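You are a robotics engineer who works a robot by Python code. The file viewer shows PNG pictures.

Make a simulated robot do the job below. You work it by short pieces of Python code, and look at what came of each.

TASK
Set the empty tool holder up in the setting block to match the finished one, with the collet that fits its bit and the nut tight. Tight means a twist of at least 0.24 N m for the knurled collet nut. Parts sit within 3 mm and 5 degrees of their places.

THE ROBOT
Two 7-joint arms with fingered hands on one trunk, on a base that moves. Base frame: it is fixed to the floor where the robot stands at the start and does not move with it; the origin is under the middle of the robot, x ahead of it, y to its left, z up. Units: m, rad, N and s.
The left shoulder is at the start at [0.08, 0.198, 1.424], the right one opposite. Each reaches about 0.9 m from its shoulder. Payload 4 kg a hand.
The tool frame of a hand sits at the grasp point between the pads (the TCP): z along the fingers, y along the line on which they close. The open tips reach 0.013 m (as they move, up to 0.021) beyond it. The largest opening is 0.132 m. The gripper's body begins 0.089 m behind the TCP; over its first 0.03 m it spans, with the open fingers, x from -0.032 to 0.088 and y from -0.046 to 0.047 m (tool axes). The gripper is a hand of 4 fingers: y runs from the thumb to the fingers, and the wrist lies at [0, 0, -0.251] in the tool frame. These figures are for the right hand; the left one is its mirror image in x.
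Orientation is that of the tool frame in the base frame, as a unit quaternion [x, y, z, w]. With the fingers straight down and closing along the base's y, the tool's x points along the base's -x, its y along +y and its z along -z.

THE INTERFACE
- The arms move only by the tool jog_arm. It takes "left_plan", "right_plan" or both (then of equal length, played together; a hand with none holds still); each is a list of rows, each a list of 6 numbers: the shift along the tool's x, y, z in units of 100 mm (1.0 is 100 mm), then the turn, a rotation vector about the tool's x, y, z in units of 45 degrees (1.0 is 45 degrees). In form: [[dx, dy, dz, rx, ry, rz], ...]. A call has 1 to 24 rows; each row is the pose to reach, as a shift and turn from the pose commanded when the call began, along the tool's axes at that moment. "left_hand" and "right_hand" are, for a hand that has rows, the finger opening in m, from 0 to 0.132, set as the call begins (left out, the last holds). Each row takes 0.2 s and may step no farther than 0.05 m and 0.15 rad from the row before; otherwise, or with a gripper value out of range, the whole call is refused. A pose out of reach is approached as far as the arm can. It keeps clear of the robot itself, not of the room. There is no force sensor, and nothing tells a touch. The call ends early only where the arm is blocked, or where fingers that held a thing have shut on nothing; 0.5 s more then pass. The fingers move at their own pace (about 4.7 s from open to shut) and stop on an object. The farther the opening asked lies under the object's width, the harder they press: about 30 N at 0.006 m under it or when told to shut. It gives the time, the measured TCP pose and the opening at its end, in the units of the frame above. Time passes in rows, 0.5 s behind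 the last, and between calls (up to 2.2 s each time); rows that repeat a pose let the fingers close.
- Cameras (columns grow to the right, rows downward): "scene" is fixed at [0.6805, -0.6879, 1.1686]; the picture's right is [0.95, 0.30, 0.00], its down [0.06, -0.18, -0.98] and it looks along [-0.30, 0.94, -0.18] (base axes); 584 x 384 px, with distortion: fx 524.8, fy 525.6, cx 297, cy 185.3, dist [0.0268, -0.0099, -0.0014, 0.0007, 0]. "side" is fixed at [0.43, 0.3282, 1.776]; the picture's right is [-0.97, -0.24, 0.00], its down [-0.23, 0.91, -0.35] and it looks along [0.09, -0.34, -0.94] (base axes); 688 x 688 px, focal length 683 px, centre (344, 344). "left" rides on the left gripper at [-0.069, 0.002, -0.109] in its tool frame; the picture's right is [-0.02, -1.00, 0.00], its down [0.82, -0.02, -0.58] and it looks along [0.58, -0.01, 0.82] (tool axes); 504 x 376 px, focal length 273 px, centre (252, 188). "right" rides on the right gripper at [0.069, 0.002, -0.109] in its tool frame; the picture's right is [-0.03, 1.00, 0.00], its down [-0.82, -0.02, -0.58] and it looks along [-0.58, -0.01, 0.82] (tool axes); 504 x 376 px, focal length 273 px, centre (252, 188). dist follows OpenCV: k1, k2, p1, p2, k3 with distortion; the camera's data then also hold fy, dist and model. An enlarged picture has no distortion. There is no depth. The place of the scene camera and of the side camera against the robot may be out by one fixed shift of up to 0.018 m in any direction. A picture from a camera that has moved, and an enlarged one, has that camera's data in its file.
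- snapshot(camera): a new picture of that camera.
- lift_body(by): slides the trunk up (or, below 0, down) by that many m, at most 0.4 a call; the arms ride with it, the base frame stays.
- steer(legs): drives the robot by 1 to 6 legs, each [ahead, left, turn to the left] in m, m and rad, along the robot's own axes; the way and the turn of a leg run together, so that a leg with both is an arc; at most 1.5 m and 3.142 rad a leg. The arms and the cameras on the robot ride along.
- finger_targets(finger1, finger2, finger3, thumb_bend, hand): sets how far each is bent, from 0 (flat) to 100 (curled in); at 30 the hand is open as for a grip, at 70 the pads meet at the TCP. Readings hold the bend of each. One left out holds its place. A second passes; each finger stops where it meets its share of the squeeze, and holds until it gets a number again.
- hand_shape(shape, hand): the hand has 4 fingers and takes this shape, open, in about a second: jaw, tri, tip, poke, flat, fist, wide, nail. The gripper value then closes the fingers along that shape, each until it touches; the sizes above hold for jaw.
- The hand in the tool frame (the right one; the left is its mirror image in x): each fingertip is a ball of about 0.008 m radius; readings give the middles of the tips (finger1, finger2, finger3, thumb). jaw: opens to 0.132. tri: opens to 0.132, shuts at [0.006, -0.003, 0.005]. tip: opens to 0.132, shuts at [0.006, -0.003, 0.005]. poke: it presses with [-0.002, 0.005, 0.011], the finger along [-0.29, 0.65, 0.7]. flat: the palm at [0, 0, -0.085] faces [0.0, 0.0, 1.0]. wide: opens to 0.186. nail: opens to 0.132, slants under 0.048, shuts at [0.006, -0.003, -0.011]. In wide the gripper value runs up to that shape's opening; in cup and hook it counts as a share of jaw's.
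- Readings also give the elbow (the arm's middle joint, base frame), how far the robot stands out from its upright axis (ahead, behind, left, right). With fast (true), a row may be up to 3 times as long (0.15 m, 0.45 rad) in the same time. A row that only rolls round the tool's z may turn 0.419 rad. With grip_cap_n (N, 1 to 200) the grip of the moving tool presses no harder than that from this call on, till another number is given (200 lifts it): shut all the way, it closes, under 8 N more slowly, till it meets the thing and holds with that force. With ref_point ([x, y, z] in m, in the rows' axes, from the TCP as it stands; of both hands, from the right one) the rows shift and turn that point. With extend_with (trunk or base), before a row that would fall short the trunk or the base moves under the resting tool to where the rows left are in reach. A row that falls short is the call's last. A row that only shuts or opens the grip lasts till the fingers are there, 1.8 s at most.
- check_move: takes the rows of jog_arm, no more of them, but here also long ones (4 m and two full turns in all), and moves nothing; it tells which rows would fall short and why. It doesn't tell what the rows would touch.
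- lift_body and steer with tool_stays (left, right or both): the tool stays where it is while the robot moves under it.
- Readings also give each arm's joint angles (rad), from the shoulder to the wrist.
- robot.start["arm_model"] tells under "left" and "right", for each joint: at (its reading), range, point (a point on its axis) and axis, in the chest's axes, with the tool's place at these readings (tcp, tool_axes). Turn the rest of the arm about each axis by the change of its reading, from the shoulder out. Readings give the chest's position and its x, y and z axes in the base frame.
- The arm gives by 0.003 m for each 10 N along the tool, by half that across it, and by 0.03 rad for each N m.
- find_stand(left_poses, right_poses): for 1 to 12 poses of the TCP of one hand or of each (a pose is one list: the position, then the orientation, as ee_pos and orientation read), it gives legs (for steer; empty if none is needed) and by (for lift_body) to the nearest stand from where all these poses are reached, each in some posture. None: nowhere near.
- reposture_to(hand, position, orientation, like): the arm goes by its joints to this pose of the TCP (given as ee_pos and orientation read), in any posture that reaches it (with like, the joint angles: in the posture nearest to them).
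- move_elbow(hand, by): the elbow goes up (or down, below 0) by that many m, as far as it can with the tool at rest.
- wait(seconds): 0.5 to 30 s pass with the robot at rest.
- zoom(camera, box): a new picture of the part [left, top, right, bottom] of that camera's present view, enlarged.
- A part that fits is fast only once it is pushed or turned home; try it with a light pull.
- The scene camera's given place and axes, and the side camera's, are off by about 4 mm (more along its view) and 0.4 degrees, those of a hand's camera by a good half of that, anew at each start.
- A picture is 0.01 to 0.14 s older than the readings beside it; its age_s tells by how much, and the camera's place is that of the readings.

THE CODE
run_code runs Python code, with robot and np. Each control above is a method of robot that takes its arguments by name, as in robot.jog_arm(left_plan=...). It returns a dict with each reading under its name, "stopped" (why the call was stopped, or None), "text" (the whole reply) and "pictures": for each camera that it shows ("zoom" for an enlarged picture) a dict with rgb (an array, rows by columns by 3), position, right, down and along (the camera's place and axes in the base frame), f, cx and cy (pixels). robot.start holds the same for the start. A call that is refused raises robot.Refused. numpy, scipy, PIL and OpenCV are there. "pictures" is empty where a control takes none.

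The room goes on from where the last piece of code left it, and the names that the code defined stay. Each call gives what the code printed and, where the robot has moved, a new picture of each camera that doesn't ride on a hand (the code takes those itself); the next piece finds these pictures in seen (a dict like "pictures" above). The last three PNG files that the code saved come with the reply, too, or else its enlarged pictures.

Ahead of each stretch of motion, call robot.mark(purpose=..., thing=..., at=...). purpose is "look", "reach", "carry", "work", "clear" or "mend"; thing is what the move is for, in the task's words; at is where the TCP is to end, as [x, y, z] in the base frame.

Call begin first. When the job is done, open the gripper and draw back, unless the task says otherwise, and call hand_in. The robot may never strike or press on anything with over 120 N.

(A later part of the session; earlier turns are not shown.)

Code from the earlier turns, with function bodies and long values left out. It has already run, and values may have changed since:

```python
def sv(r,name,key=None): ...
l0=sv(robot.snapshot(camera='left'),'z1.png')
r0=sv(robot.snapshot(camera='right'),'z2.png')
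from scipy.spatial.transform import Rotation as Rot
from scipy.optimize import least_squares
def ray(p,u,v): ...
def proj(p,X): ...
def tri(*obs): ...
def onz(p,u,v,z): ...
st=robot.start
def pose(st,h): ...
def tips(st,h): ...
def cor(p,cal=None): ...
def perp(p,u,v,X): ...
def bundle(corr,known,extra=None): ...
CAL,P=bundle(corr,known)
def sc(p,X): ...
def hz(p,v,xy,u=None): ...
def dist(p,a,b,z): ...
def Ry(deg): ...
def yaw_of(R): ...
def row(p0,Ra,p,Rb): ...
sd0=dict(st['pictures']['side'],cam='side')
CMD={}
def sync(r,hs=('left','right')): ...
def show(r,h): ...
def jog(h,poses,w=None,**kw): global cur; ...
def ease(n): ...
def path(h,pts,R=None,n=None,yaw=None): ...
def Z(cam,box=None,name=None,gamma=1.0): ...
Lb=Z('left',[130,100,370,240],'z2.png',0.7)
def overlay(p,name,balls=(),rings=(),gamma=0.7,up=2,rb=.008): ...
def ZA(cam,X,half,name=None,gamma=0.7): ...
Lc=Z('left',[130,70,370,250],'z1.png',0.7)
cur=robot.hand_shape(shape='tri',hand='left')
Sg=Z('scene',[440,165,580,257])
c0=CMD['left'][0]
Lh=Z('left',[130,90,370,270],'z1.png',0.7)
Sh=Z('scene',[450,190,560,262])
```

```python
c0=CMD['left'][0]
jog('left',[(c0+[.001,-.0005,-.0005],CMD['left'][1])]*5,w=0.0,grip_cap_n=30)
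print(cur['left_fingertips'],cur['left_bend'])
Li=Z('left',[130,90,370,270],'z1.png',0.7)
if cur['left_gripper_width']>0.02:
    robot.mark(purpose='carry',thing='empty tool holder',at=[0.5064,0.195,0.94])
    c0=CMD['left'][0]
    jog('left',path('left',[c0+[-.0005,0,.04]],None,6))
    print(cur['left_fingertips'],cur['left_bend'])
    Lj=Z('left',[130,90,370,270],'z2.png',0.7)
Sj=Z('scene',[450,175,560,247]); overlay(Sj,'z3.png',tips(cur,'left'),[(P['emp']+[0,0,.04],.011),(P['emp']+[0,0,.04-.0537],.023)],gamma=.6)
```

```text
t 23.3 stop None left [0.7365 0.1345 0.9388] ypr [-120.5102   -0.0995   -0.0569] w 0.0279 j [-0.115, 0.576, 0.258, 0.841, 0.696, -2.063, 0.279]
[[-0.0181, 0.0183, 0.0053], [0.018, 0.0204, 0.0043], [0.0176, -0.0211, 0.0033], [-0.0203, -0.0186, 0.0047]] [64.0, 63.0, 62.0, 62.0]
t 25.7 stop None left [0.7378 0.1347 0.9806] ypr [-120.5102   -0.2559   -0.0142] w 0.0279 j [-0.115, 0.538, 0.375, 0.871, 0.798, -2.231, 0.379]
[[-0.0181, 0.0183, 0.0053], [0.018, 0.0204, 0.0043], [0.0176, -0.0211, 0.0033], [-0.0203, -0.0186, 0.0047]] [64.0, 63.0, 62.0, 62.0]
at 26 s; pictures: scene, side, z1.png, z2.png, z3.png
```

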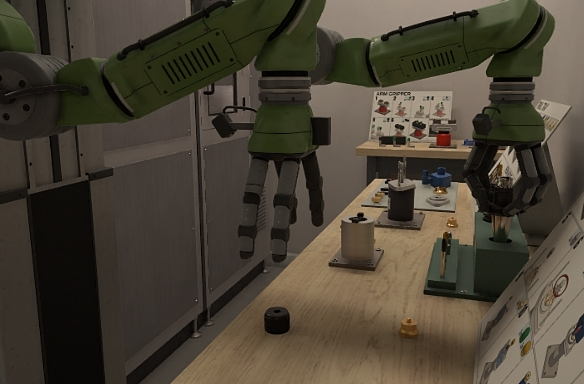

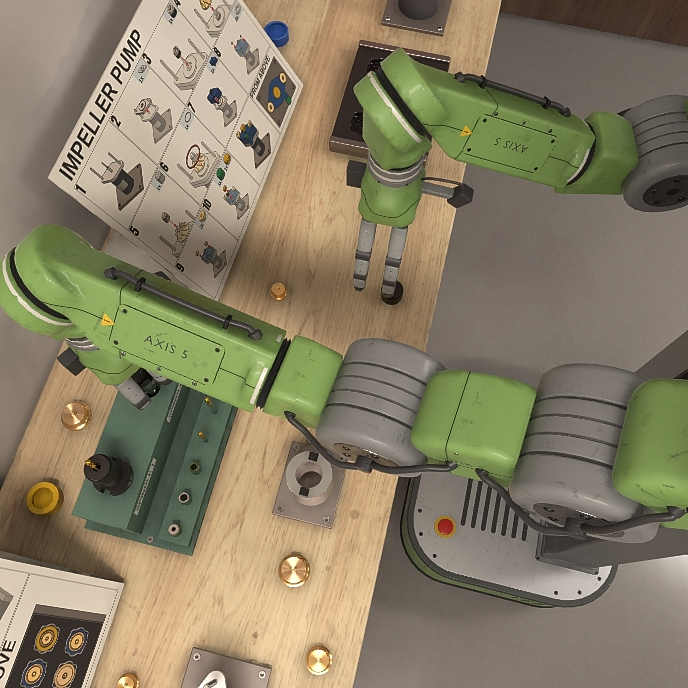

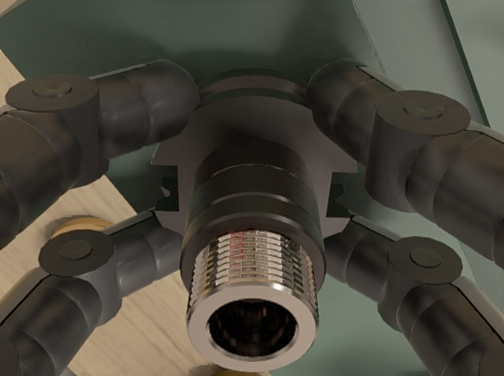

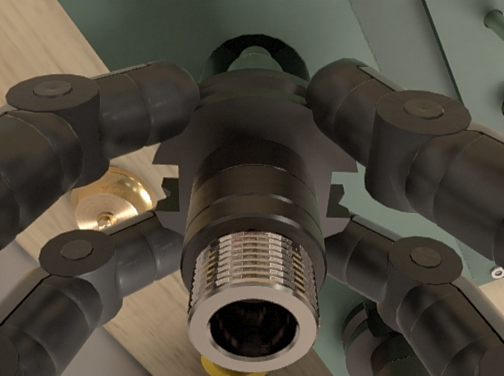

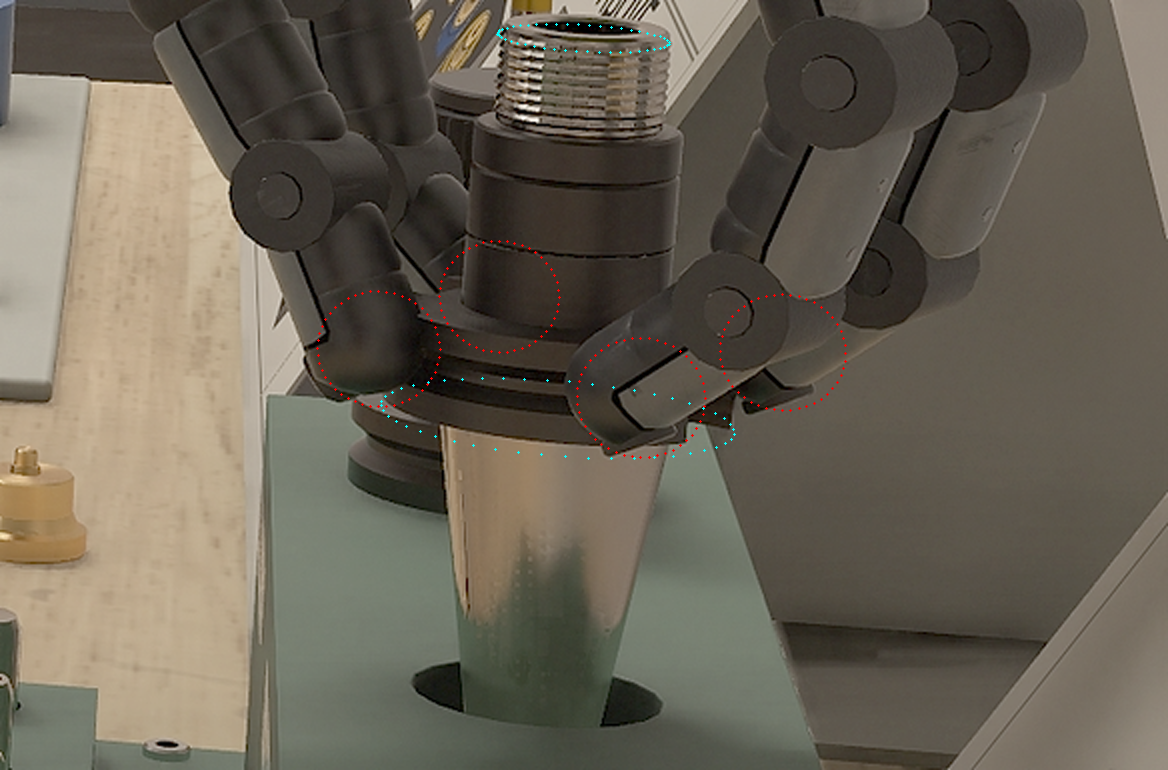

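```python
A=[onz(cor(Lj),*uv,.981) for uv in ((153,165),(357,171),(157,212),(351,217))]
ang=np.mean([np.degrees(np.arctan2(*(A[i+1]-A[i])[1::-1])) for i in (0,2)]);print(ang)
c0=CMD['left'][0];B=P['blk'].copy()
ps=path('left',[c0+[0,0,.05],c0+[0,0,.07],c0+[0,0,.07],[B[0],B[1],1.04],[B[0],B[1],1.035],[B[0],B[1],1.005]],None,20,yaw=90-ang)
print(np.array([p for p,R in ps]))
ok=all(np.linalg.norm((p-c0)[:2])<.005 or p[2]>1.016 or np.linalg.norm((p-B)[:2])<.005 for p,R in ps)
if ok:
    jog('left',ps)
    Lk=Z('left',[130,40,370,270],'z1.png',0.7)
    Sk=ZA('scene',B+[0,0,.045],65); overlay(Sk,'z2.png',tips(cur,'left'),[(B,.0165),(B+[0,0,.02],.009),(B+[0,0,.0665],.023)],gamma=.6)
```

```text
148.9329203338536
[[0.735  0.1338 0.9881]
 [0.735  0.1338 0.997 ]
 [0.7347 0.1339 1.0062]
 [0.7337 0.1341 1.0151]
 [0.7312 0.1348 1.0233]
 [0.726  0.1362 1.0304]
 [0.7167 0.1387 1.0359]
 [0.7022 0.1426 1.0397]
 [0.6819 0.148  1.0419]
 [0.6564 0.1548 1.0426]
 [0.6275 0.1626 1.0419]
 [0.5977 0.1705 1.04  ]
 [0.5698 0.178  1.0373]
 [0.5462 0.1843 1.0338]
 [0.5285 0.1891 1.0297]
 [0.5168 0.1922 1.025 ]
 [0.5103 0.1939 1.0201]
 [0.5074 0.1947 1.0149]
 [0.5065 0.195  1.0098]
 [0.5064 0.195  1.005 ]]
t 30.4 stop None left [0.5077 0.1966 1.0055] ypr [-179.4269   -0.114    -0.1152] w 0.0277 j [-0.009, -0.51, 1.004, 1.564, 1.285, -2.852, -0.267]
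at 30 s; pictures: scene, side, z1.png, z2.png
```

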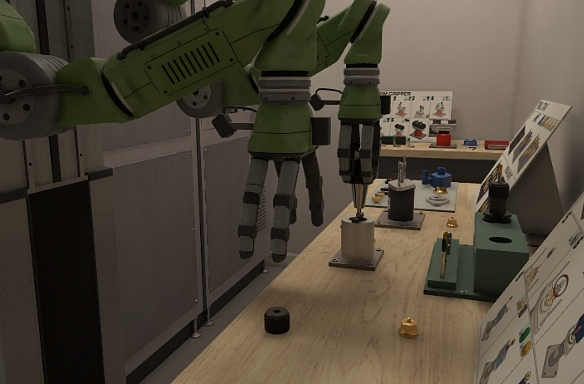

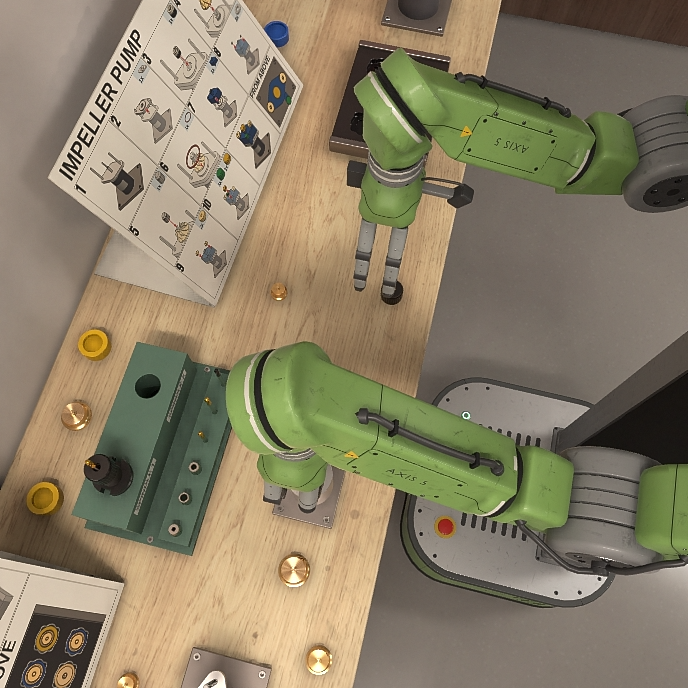

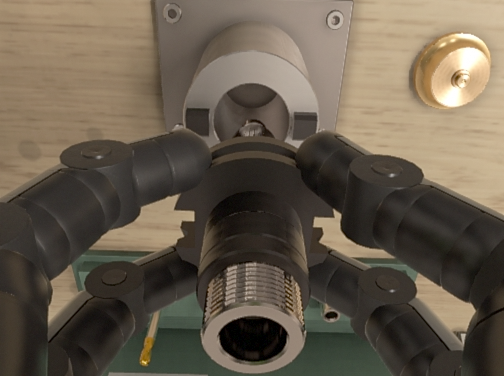

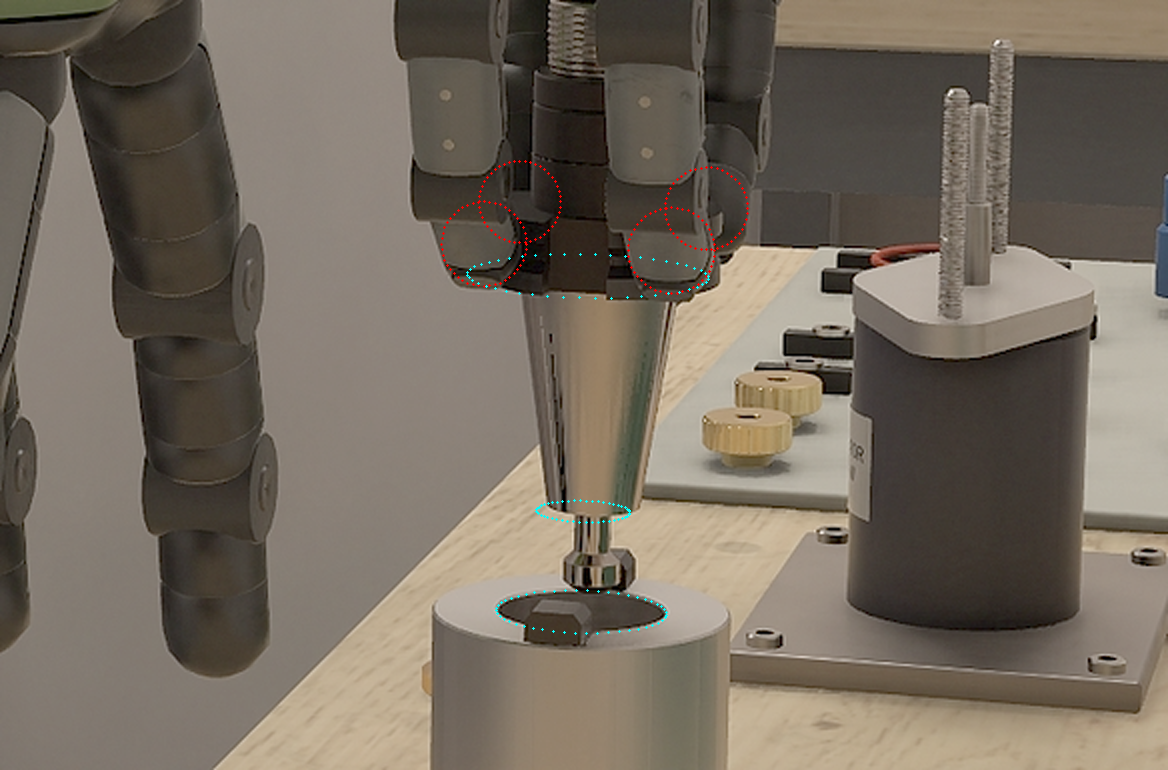

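```python
c0=CMD['left'][0];d=np.array([-.0019,-.0006,0])
jog('left',path('left',[c0+d+[0,0,-.015],c0+d+[0,0,-.055]],None,7))
Ll=Z('left',[150,90,350,240],'z1.png',0.7)
Sl=ZA('scene',B+[0,0,.015],36); overlay(Sl,'z2.png',[],[(B,.0165),(B+[0,0,.0115],.023)],gamma=.6)
```

```text
t 32.3 stop None left [0.5068 0.1956 0.9495] ypr [-179.4268   -0.2286   -0.1157] w 0.0276 j [-0.009, -0.454, 0.796, 1.6, 1.007, -2.532, -0.543]
at 32 s; pictures: scene, side, z1.png, z2.png
```

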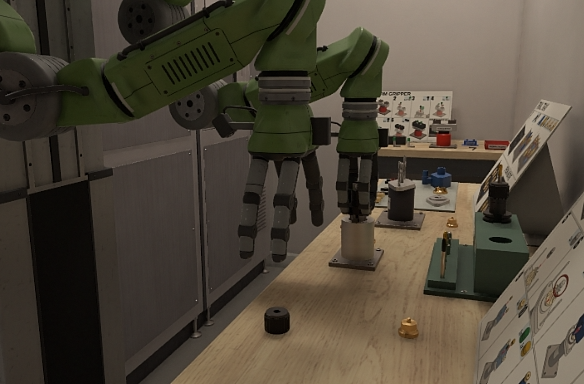

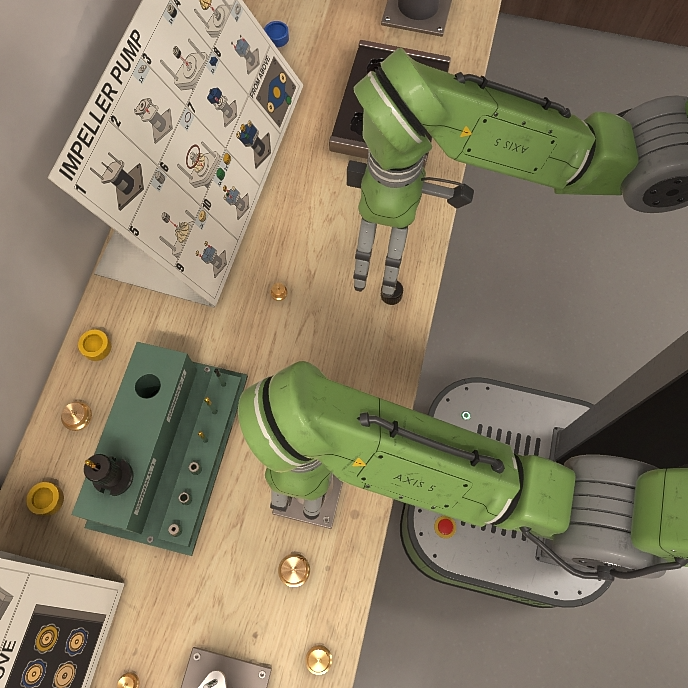

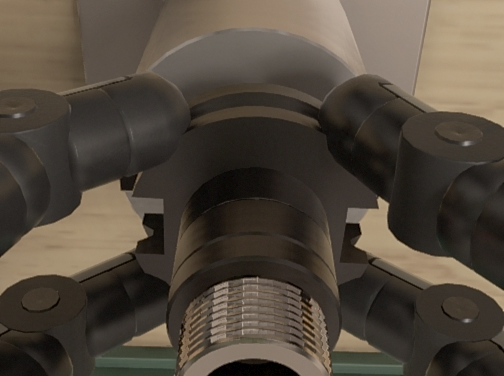

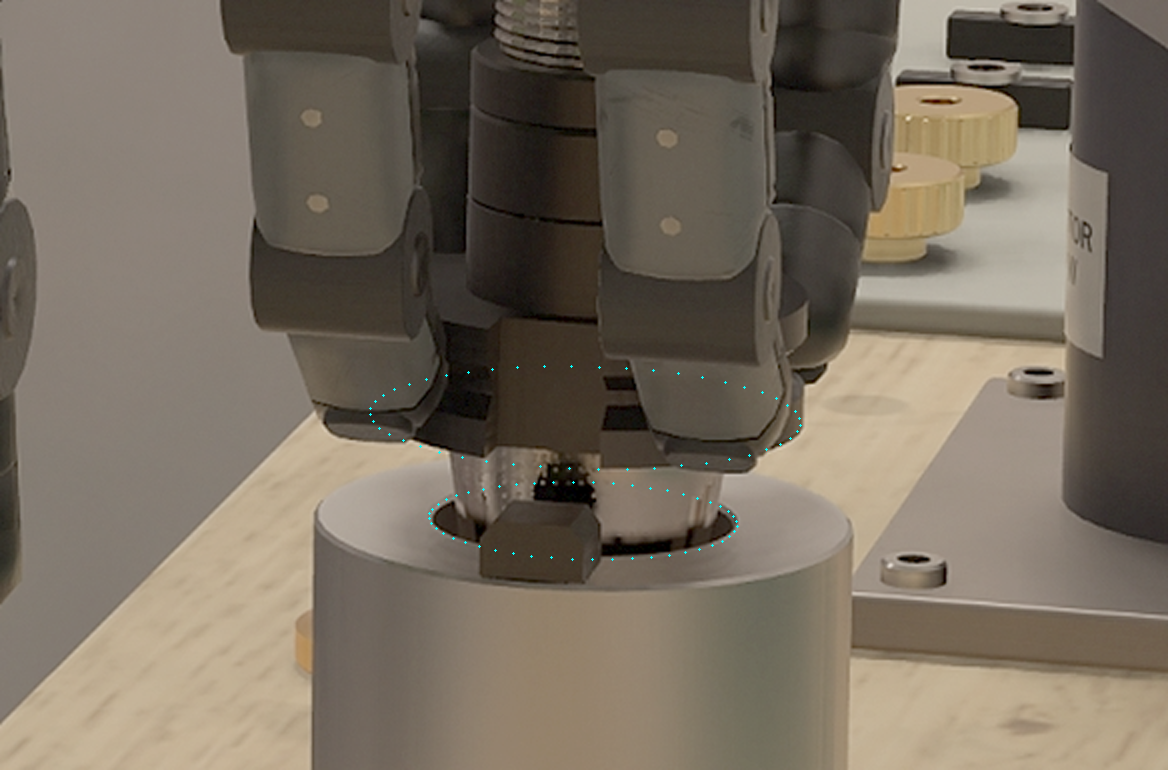

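```python
c0=CMD['left'][0]
jog('left',path('left',[c0+[0,0,-.012]],None,5))
Sm=ZA('scene',B+[0,0,.015],36); overlay(Sm,'z1.png',[],[(B,.023)],gamma=.6,up=1)
if not cur['stopped']:
    robot.mark(purpose='clear',thing='empty tool holder',at=[0.5064,0.195,1.0])
    jog('left',[CMD['left']],w=0.046)
Sn=ZA('scene',B+[0,0,.025],40); overlay(Sn,'z2.png',[],[(B,.023),(B+[0,0,.0537],.011)],gamma=.6)
Ln=Z('left',[130,90,370,270],'z3.png',0.7)
```

```text
t 33.8 stop None left [0.5065 0.1963 0.939 ] ypr [-179.4269   -0.114    -0.1152] w 0.0276 j [-0.01, -0.435, 0.745, 1.607, 0.962, -2.475, -0.585]
t 35.3 stop None left [0.5055 0.1964 0.9381] ypr [-179.4269   -0.114    -0.1152] w 0.0467 j [-0.009, -0.435, 0.744, 1.606, 0.962, -2.473, -0.588]
at 35 s; pictures: scene, side, z1.png, z2.png, z3.png
```

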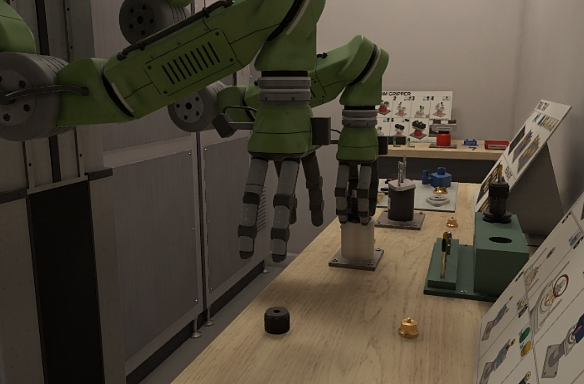

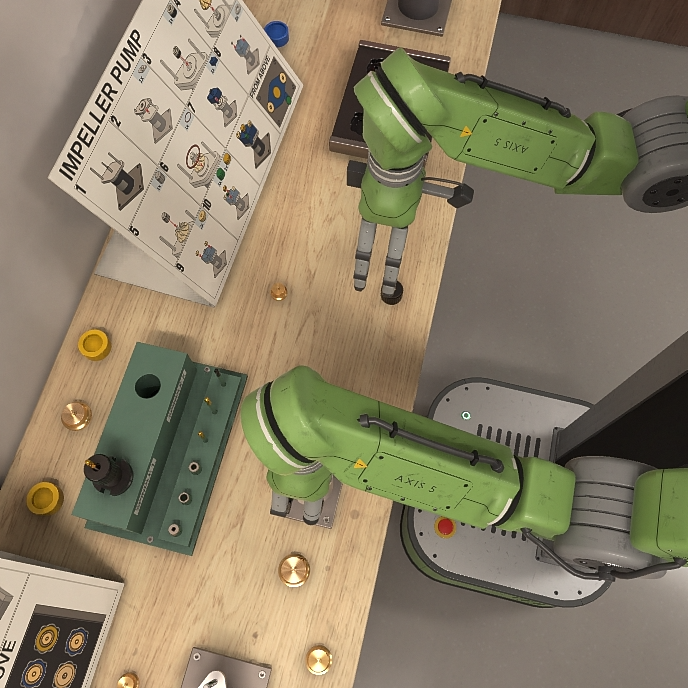

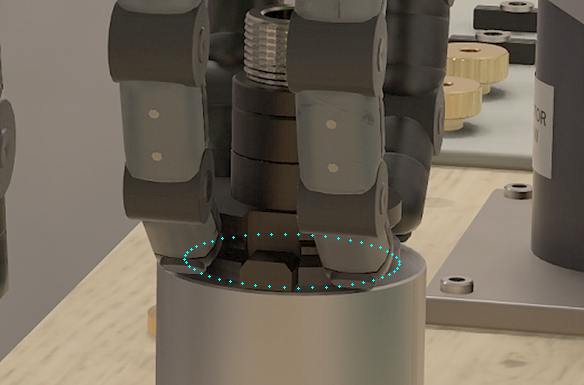

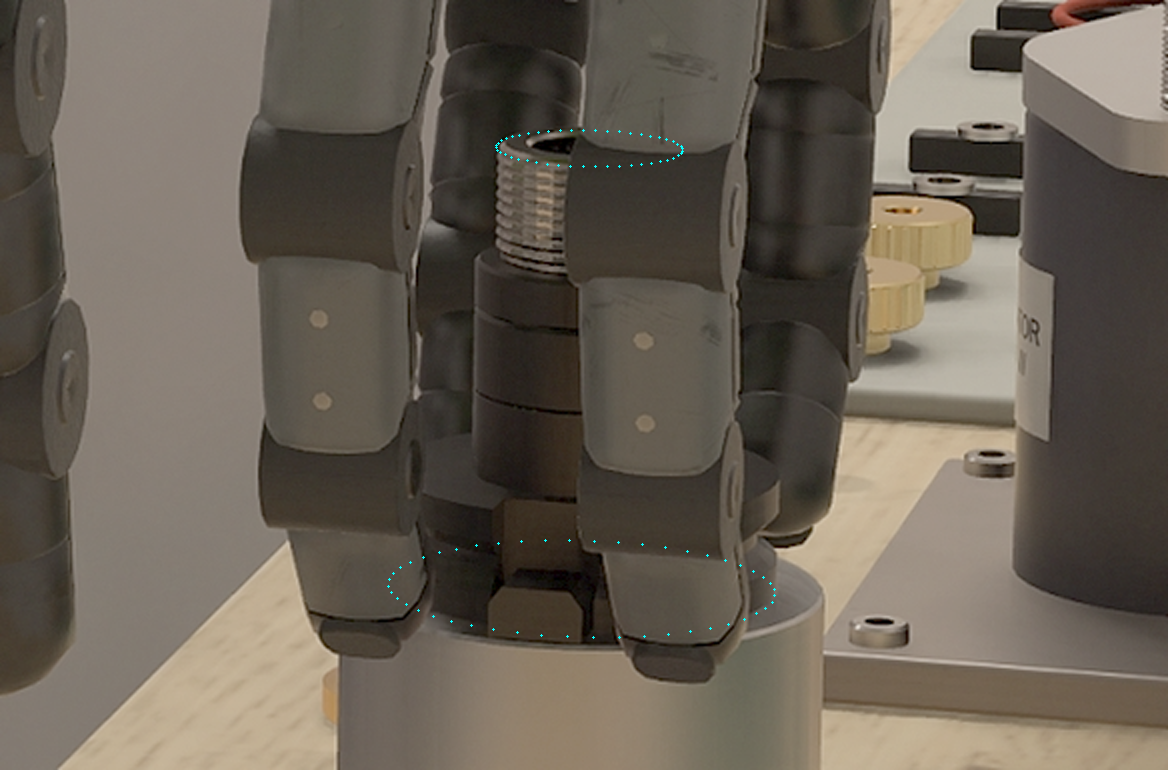

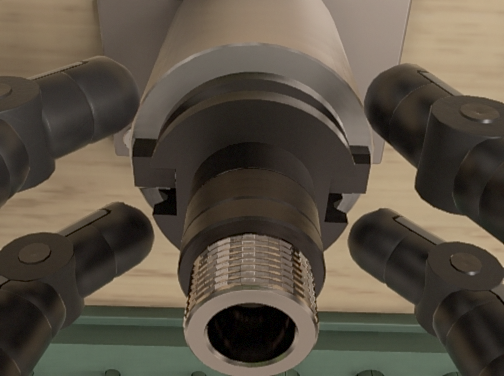

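```python
def camnom(p,r,h):
    t,R=pose(r,h); Ri=R.inv()
    return {'position':Ri.apply(p['position']-t),**{k:Ri.apply(p[k]) for k in('right','down','along')}}
l0['cam']='left';r0['cam']='right'
NOM={'left':camnom(l0,st,'left'),'right':camnom(r0,st,'right')}
print(NOM); print(camnom(Ln,cur,'left'))
def at(p,t=np.zeros(3),R=Rot.identity()):
    n=NOM[p['cam']];q=dict(p);q['position']=t+R.apply(n['position'])
    for k in('right','down','along'): q[k]=R.apply(n[k])
    return q
def ntips(y,h='left'):
    s=-1 if h=='left' else 1
    return np.array([[s*.018,y,.005],[-s*.018,y,.005],[-s*.018,-y,.005],[s*.018,-y,.005]])
def sil(q,c,rb):
    t=np.linspace(0,2*np.pi,180,endpoint=False)
    d=c-q['position'];d/=np.linalg.norm(d);a=np.cross(d,q['down']);a/=np.linalg.norm(a);b=np.cross(d,a)
    return proj(q,c+rb*(np.outer(np.cos(t),a)+np.outer(np.sin(t),b)))
edges=[(Ln,[(140,55),(155,202),(348,209),(364,64)]),(Lc,[(181,100),(188,245),(314,250),(331,106)]),(Lb,[(133,76),(148,222),(354,229),(374,85)]),(Lh,[(147,56),(159,202),(342,208),(363,65)])]
def f(x):
    cal=dict(CAL,left=x[:6]);r=list(x[:3]/.0017)+list(x[3:6]/.003)
    for i,(p,E) in enumerate(edges):
        q=cor(at(p),cal)
        for j,c in enumerate(ntips(x[7+i])):
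            s=sil(q,c,x[6]); r+=[((s[:,0].max() if j<2 else s[:,0].min())-E[j][0])/1.5,(s[:,1].min()-E[j][1])/1.5]
    r.append((x[6]-.008)/.0003)
    return np.array(r)
s=least_squares(f,np.r_[np.zeros(6),.008,.031,.024,.033,.031],x_scale=.001);print(s.x,s.cost)
CAL['left']=s.x[:6]
H=B+[0,0,.0537]
t,R=pose(cur,'left')
overlay(at(Ln,t,R),'z1.png',R.apply(ntips(s.x[7]))+t,[(H,.011),(B,.0286)])
print('holder top in tool',onz(cor(at(Ln)),251,332,-(H[2]-.9383)),CMD['left'][0])
print('rack face',onz(cor(sd0),186,352,.926),onz(cor(sd0),128,530,.926))
```

```text
{'left': {'position': array([-0.0698,  0.0009, -0.1087]), 'right': array([-0.0241, -0.9998,  0.0006]), 'down': array([ 0.8155, -0.0201, -0.5785]), 'along': array([ 0.5782, -0.0133,  0.8157])}, 'right': {'position': array([ 0.0698,  0.0009, -0.1082]), 'right': array([-0.0264,  0.9997,  0.0003]), 'down': array([-0.8153, -0.0213, -0.5785]), 'along': array([-0.5783, -0.0155,  0.8156])}}
{'position': array([-0.0689,  0.0025, -0.1097]), 'right': array([-0.0249, -0.9997, -0.0004]), 'down': array([ 0.8156, -0.02  , -0.5783]), 'along': array([ 0.5782, -0.0148,  0.8158])}
[ 0.     -0.0019  0.0051  0.0019  0.0001 -0.0024  0.008   0.0313  0.0234
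  0.0329  0.0303] 12.917822796892805
holder top in tool [ 0.0007 -0.0001 -0.0409] [0.5045 0.1944 0.938 ]
rack face [0.7031 0.0787 0.926 ] [0.6986 0.3095 0.926 ]
at 35 s; pictures: z1.png
```

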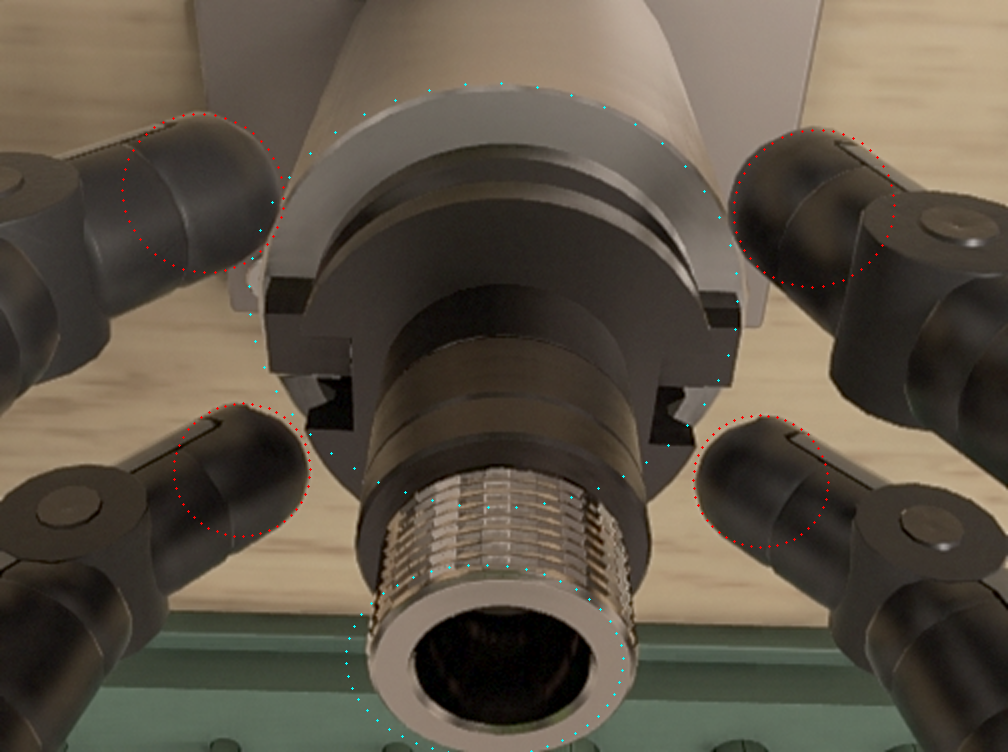

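```python
zz=dict(sd0,f=1958.6,cx=871.5,cy=40.1);print(onz(cor(zz),420,67,.926),onz(cor(zz),249,573,.926))
CMD['left']=(np.array([.5057,.1951,.9383]),CMD['left'][1])
PIN=np.array([.018,0,.005]); C6=np.array([.6563,.2145,.8867]); Rc=Ry(-207)
g=C6+[0,0,-.004]-Rc.apply(PIN)
robot.mark(purpose='reach',thing='collet that fits the bit',at=list(map(float,g)))
c0=CMD['left'][0]
ps=path('left',[c0+[0,0,.04],c0+[.02,0,.06],c0+[.09,0,.06],g+[0,0,.08],g+[0,0,.042]],Rc,13)
print([round(float(np.min(np.linalg.norm((R.apply(ntips(.031))+p-H)[:,:2],axis=1))),3) for p,R in ps],[round(p[2],3) for p,R in ps])
jog('left',ps)
Lo=Z('left',None,'z1.png',0.7)
t,R=pose(cur,'left')
Lp=Z('left',[170,90,330,230]);overlay(at(Lp,t,R),'z2.png',R.apply(ntips(.0313))+t,[(C6,.006),(C6+[0,.04,0],.006)])
So=ZA('scene',C6+[0,0,.03],55); overlay(So,'z3.png',R.apply(ntips(.0313))+t,[(C6,.006)],gamma=.6)
print(CMD['left'][0])
```

```text
[0.7019 0.0804 0.926 ] [0.7    0.3097 0.926 ]
[0.036, 0.035, 0.032, 0.029, 0.027, 0.034, 0.048, 0.065, 0.081, 0.093, 0.1, 0.104, 0.104] [np.float64(0.947), np.float64(0.957), np.float64(0.968), np.float64(0.977), np.float64(0.983), np.float64(0.986), np.float64(0.985), np.float64(0.98), np.float64(0.971), np.float64(0.96), np.float64(0.949), np.float64(0.938), np.float64(0.93)]
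t 38.3 stop None left [0.641  0.2227 0.9286] ypr [152.817   -0.1383  -0.0845] w 0.0461 j [0.054, 0.094, 0.525, 1.189, 0.82, -2.272, -1.276]
[0.6403 0.2227 0.9297]
at 38 s; pictures: scene, side, z1.png, z2.png, z3.png
```

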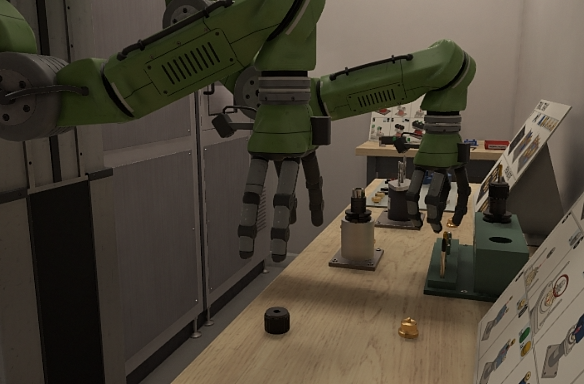

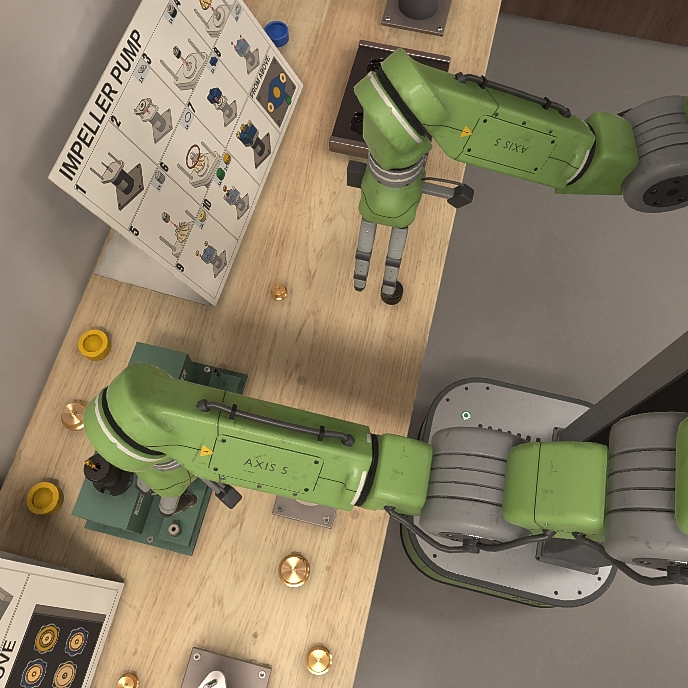

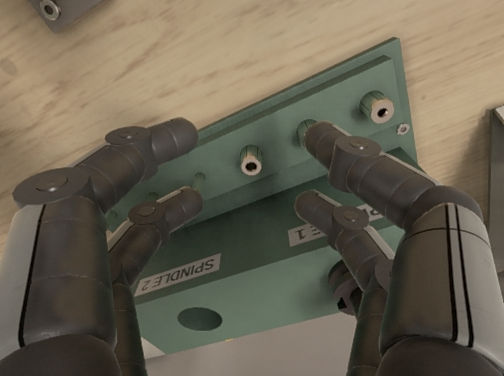

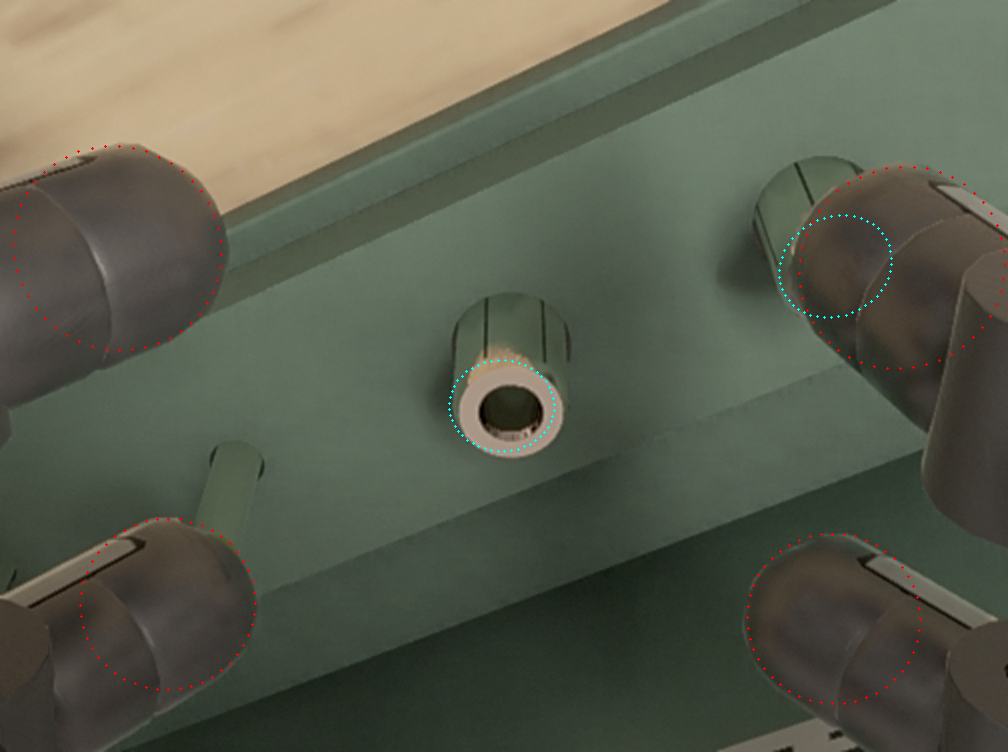

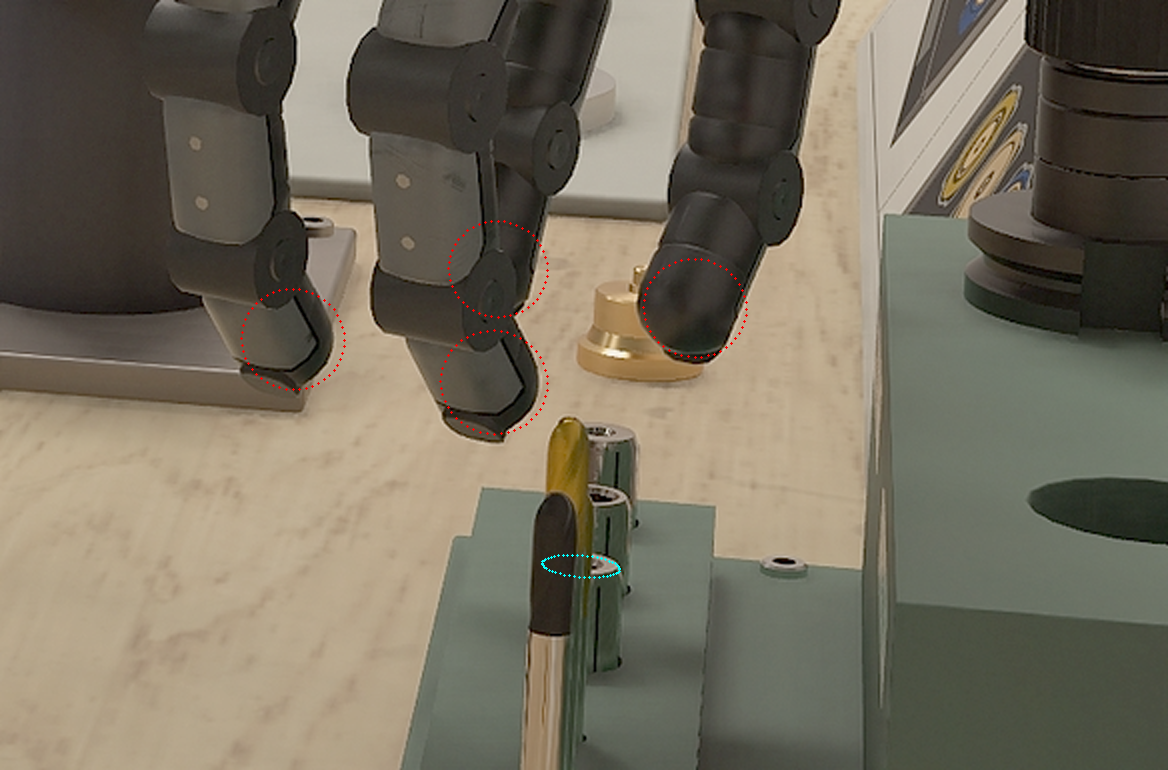

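```python
def locate(p,u,v,X,h,zt):
    """true TCP from a hand-camera sight of known point X, given the TCP height"""
    R=pose(cur,h)[1]; Y=onz(cor(at(p,np.array([0,0,zt]),R)),u,v,X[2]); return np.r_[(X-Y)[:2],zt]
t=locate(Lp,255.5,205.5,C6,'left',.929);print(t)
CMD['left']=(t,CMD['left'][1])
g=C6+[0,0,-.0045]-Rc.apply(PIN)
jog('left',path('left',[g+[0,0,.025],g],None,7),w=0.022)
t,R=CMD['left'][0],pose(cur,'left')[1]
Lq=Z('left',[190,150,310,240]);overlay(at(Lq,t,R),'z2.png',R.apply(ntips(.019))+t,[(C6,.006)])
Sq=ZA('scene',C6+[0,0,.01],45); overlay(Sq,'z3.png',R.apply(ntips(.019))+t,[(C6,.006)],gamma=.6)
```

```text
[0.6398 0.2221 0.929 ]
t 40.0 stop None left [0.6399 0.2239 0.8864] ypr [152.9284  -0.1383  -0.0846] w 0.022 j [0.056, 0.134, 0.419, 1.145, 0.712, -2.094, -1.388]
at 40 s; pictures: scene, side, z2.png, z3.png
```

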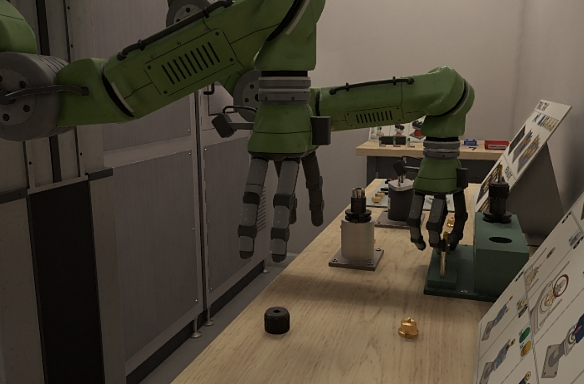

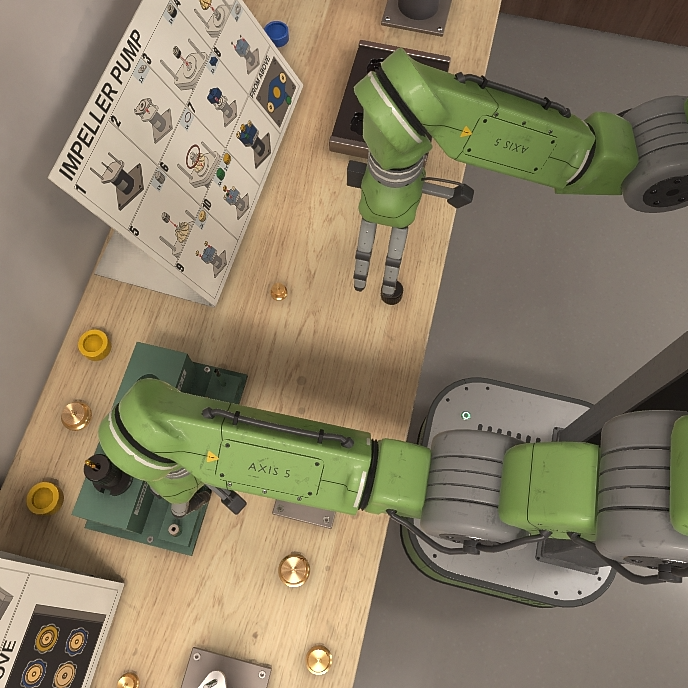

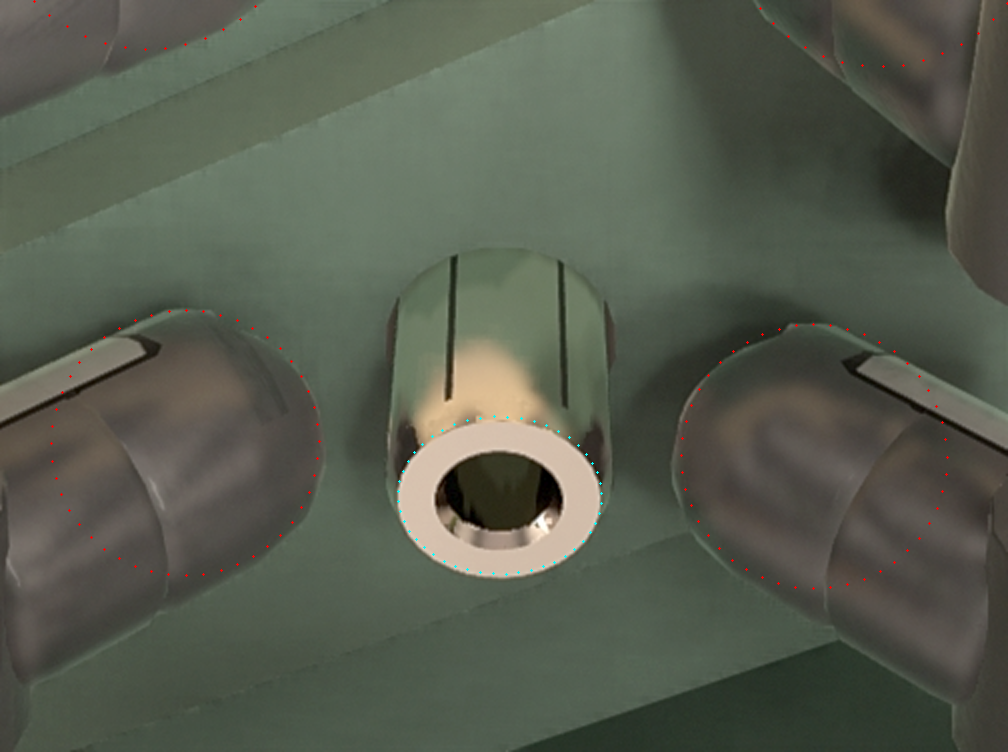

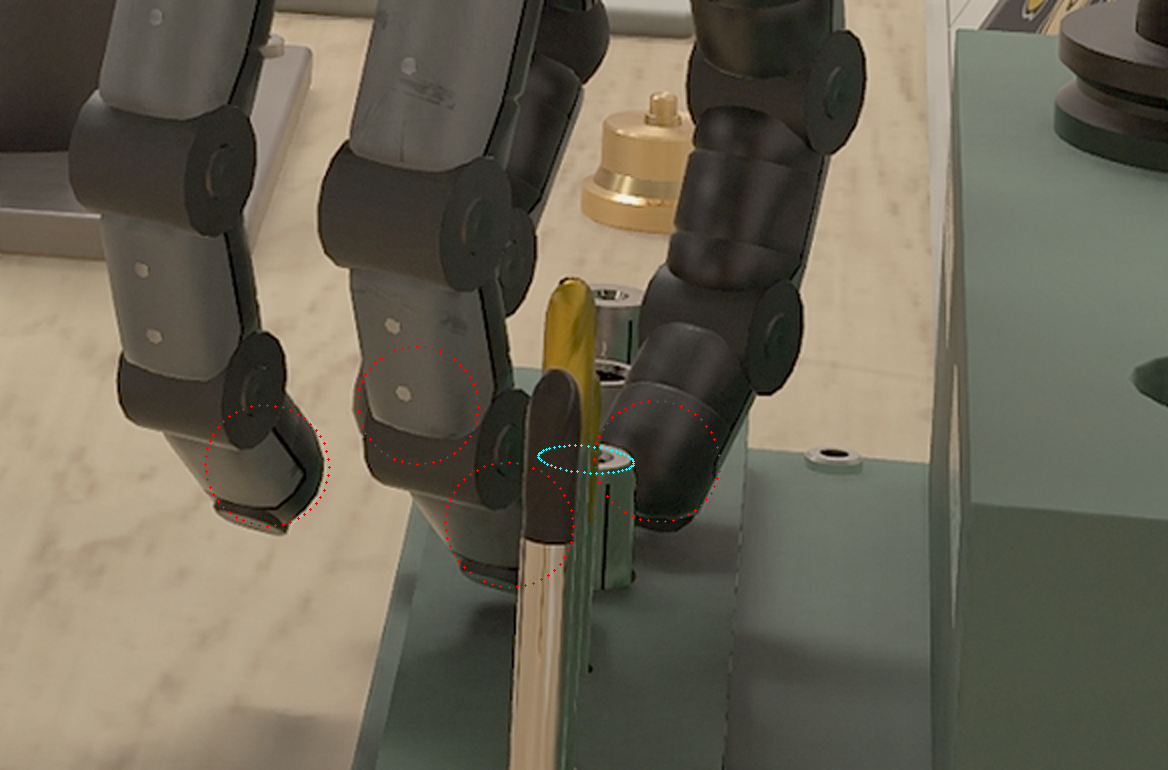

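```python
jog('left',[CMD['left']],w=0.004,grip_cap_n=12)
print(cur['left_fingertips'],cur['left_bend'])
Lr=Z('left',[190,150,310,240],'z1.png',.7)
robot.mark(purpose='carry',thing='collet that fits the bit',at=list(map(float,H+[0,0,.008]-Rc.apply(PIN))))
c0=CMD['left'][0]
jog('left',path('left',[c0+[0,0,.022]],None,5))
print(cur['left_fingertips'],cur['left_bend'])
Ls=Z('left',[190,150,310,240],'z2.png',.7)
Ss=ZA('scene',C6+[0,0,.02],45,'z3.png',.6)
```

```text
t 41.3 stop None left [0.64   0.2239 0.8867] ypr [152.9284  -0.0537  -0.2229] w 0.0091 j [0.056, 0.133, 0.421, 1.147, 0.712, -2.094, -1.388]
[[-0.0181, 0.0054, 0.0026], [0.0175, 0.012, 0.0038], [0.0178, -0.0119, 0.0038], [-0.018, -0.0057, 0.0029]] [72.0, 68.0, 68.0, 69.0]
t 42.8 stop None left [0.6405 0.2239 0.909 ] ypr [152.9284  -0.0537  -0.2229] w 0.01 j [0.056, 0.108, 0.48, 1.168, 0.764, -2.185, -1.332]
[[-0.0178, 0.0058, 0.002], [0.0175, 0.012, 0.0038], [0.0178, -0.0119, 0.0038], [-0.0177, -0.0053, 0.0015]] [72.0, 68.0, 68.0, 69.0]
at 43 s; pictures: scene, side, z1.png, z2.png, z3.png
```

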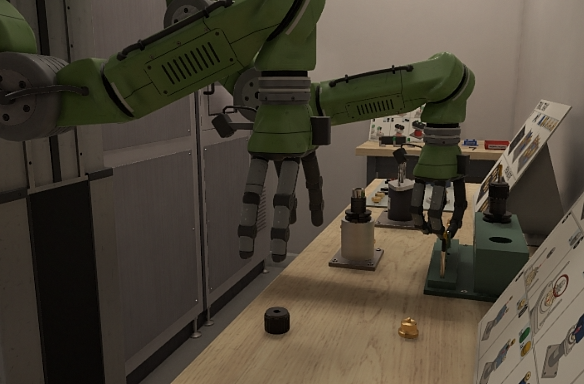

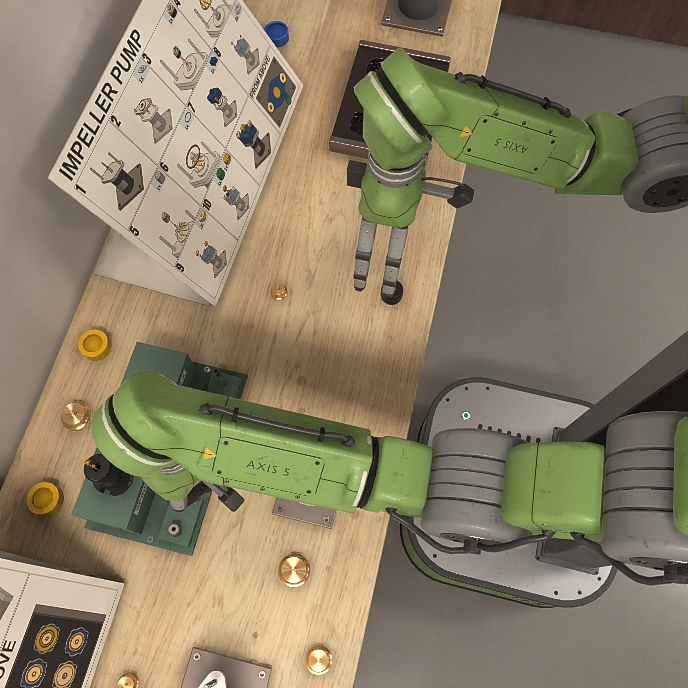

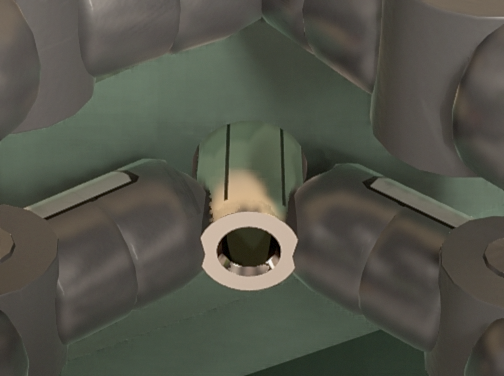

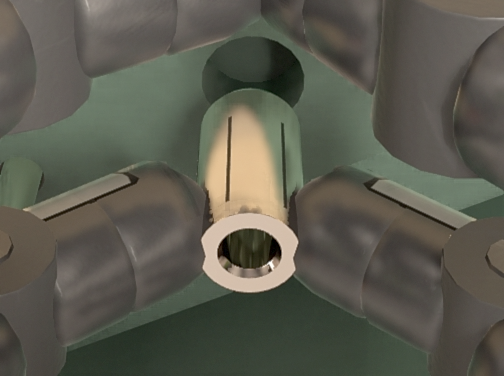

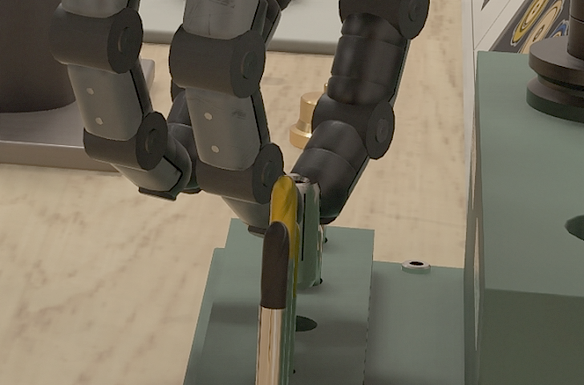

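```python
def chk(h,ps):
    p0,Ra=CMD[h]; r=robot.check_move(**{h+'_plan':[row(p0,Ra,p,R) for p,R in ps]}); print(r['text'].split('\n')[:-1]); return r['text'].startswith('every row is in reach')
c0=CMD['left'][0]
g=H-Rc.apply(PIN); g[2]=1.012
ps=path('left',[c0+[0,0,.06],[c0[0]-.02,c0[1],1.03],[g[0]+.04,g[1],1.035],g+[0,0,.02],g],None,14)
print(np.array([p for p,R in ps]))
chk('left',ps+[(g+[0,0,.05],Rc)])
if chk('left',ps):
    jog('left',ps)
    t,R=CMD['left'][0],pose(cur,'left')[1]
    Lt=Z('left',[190,130,310,220]);overlay(at(Lt,t,R),'z1.png',[],[(H,.011),(H,.0072)])
    St=ZA('scene',H+[0,0,.012],30); overlay(St,'z2.png',[],[(H,.011),(H+[0,0,.006],.0065),(H+[0,0,.032],.006)],gamma=.6)
```

```text
[[0.6399 0.2227 0.9218]
 [0.638  0.2225 0.9377]
 [0.6335 0.222  0.9559]
 [0.6248 0.2209 0.9747]
 [0.6113 0.2189 0.9924]
 [0.5931 0.2162 1.0072]
 [0.5716 0.2129 1.018 ]
 [0.5492 0.2096 1.0245]
 [0.5288 0.2069 1.0271]
 [0.5123 0.2049 1.0266]
 [0.5008 0.2038 1.0239]
 [0.4941 0.2033 1.0201]
 [0.4911 0.2032 1.0159]
 [0.4904 0.2032 1.012 ]]
['every row is in reach']
['every row is in reach']
t 46.1 stop None left [0.4914 0.2036 1.0129] ypr [152.9284  -0.0537  -0.2229] w 0.0115 j [0.019, -0.66, 1.155, 1.529, 1.168, -2.726, -0.894]
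at 46 s; pictures: scene, side, z1.png, z2.png
```

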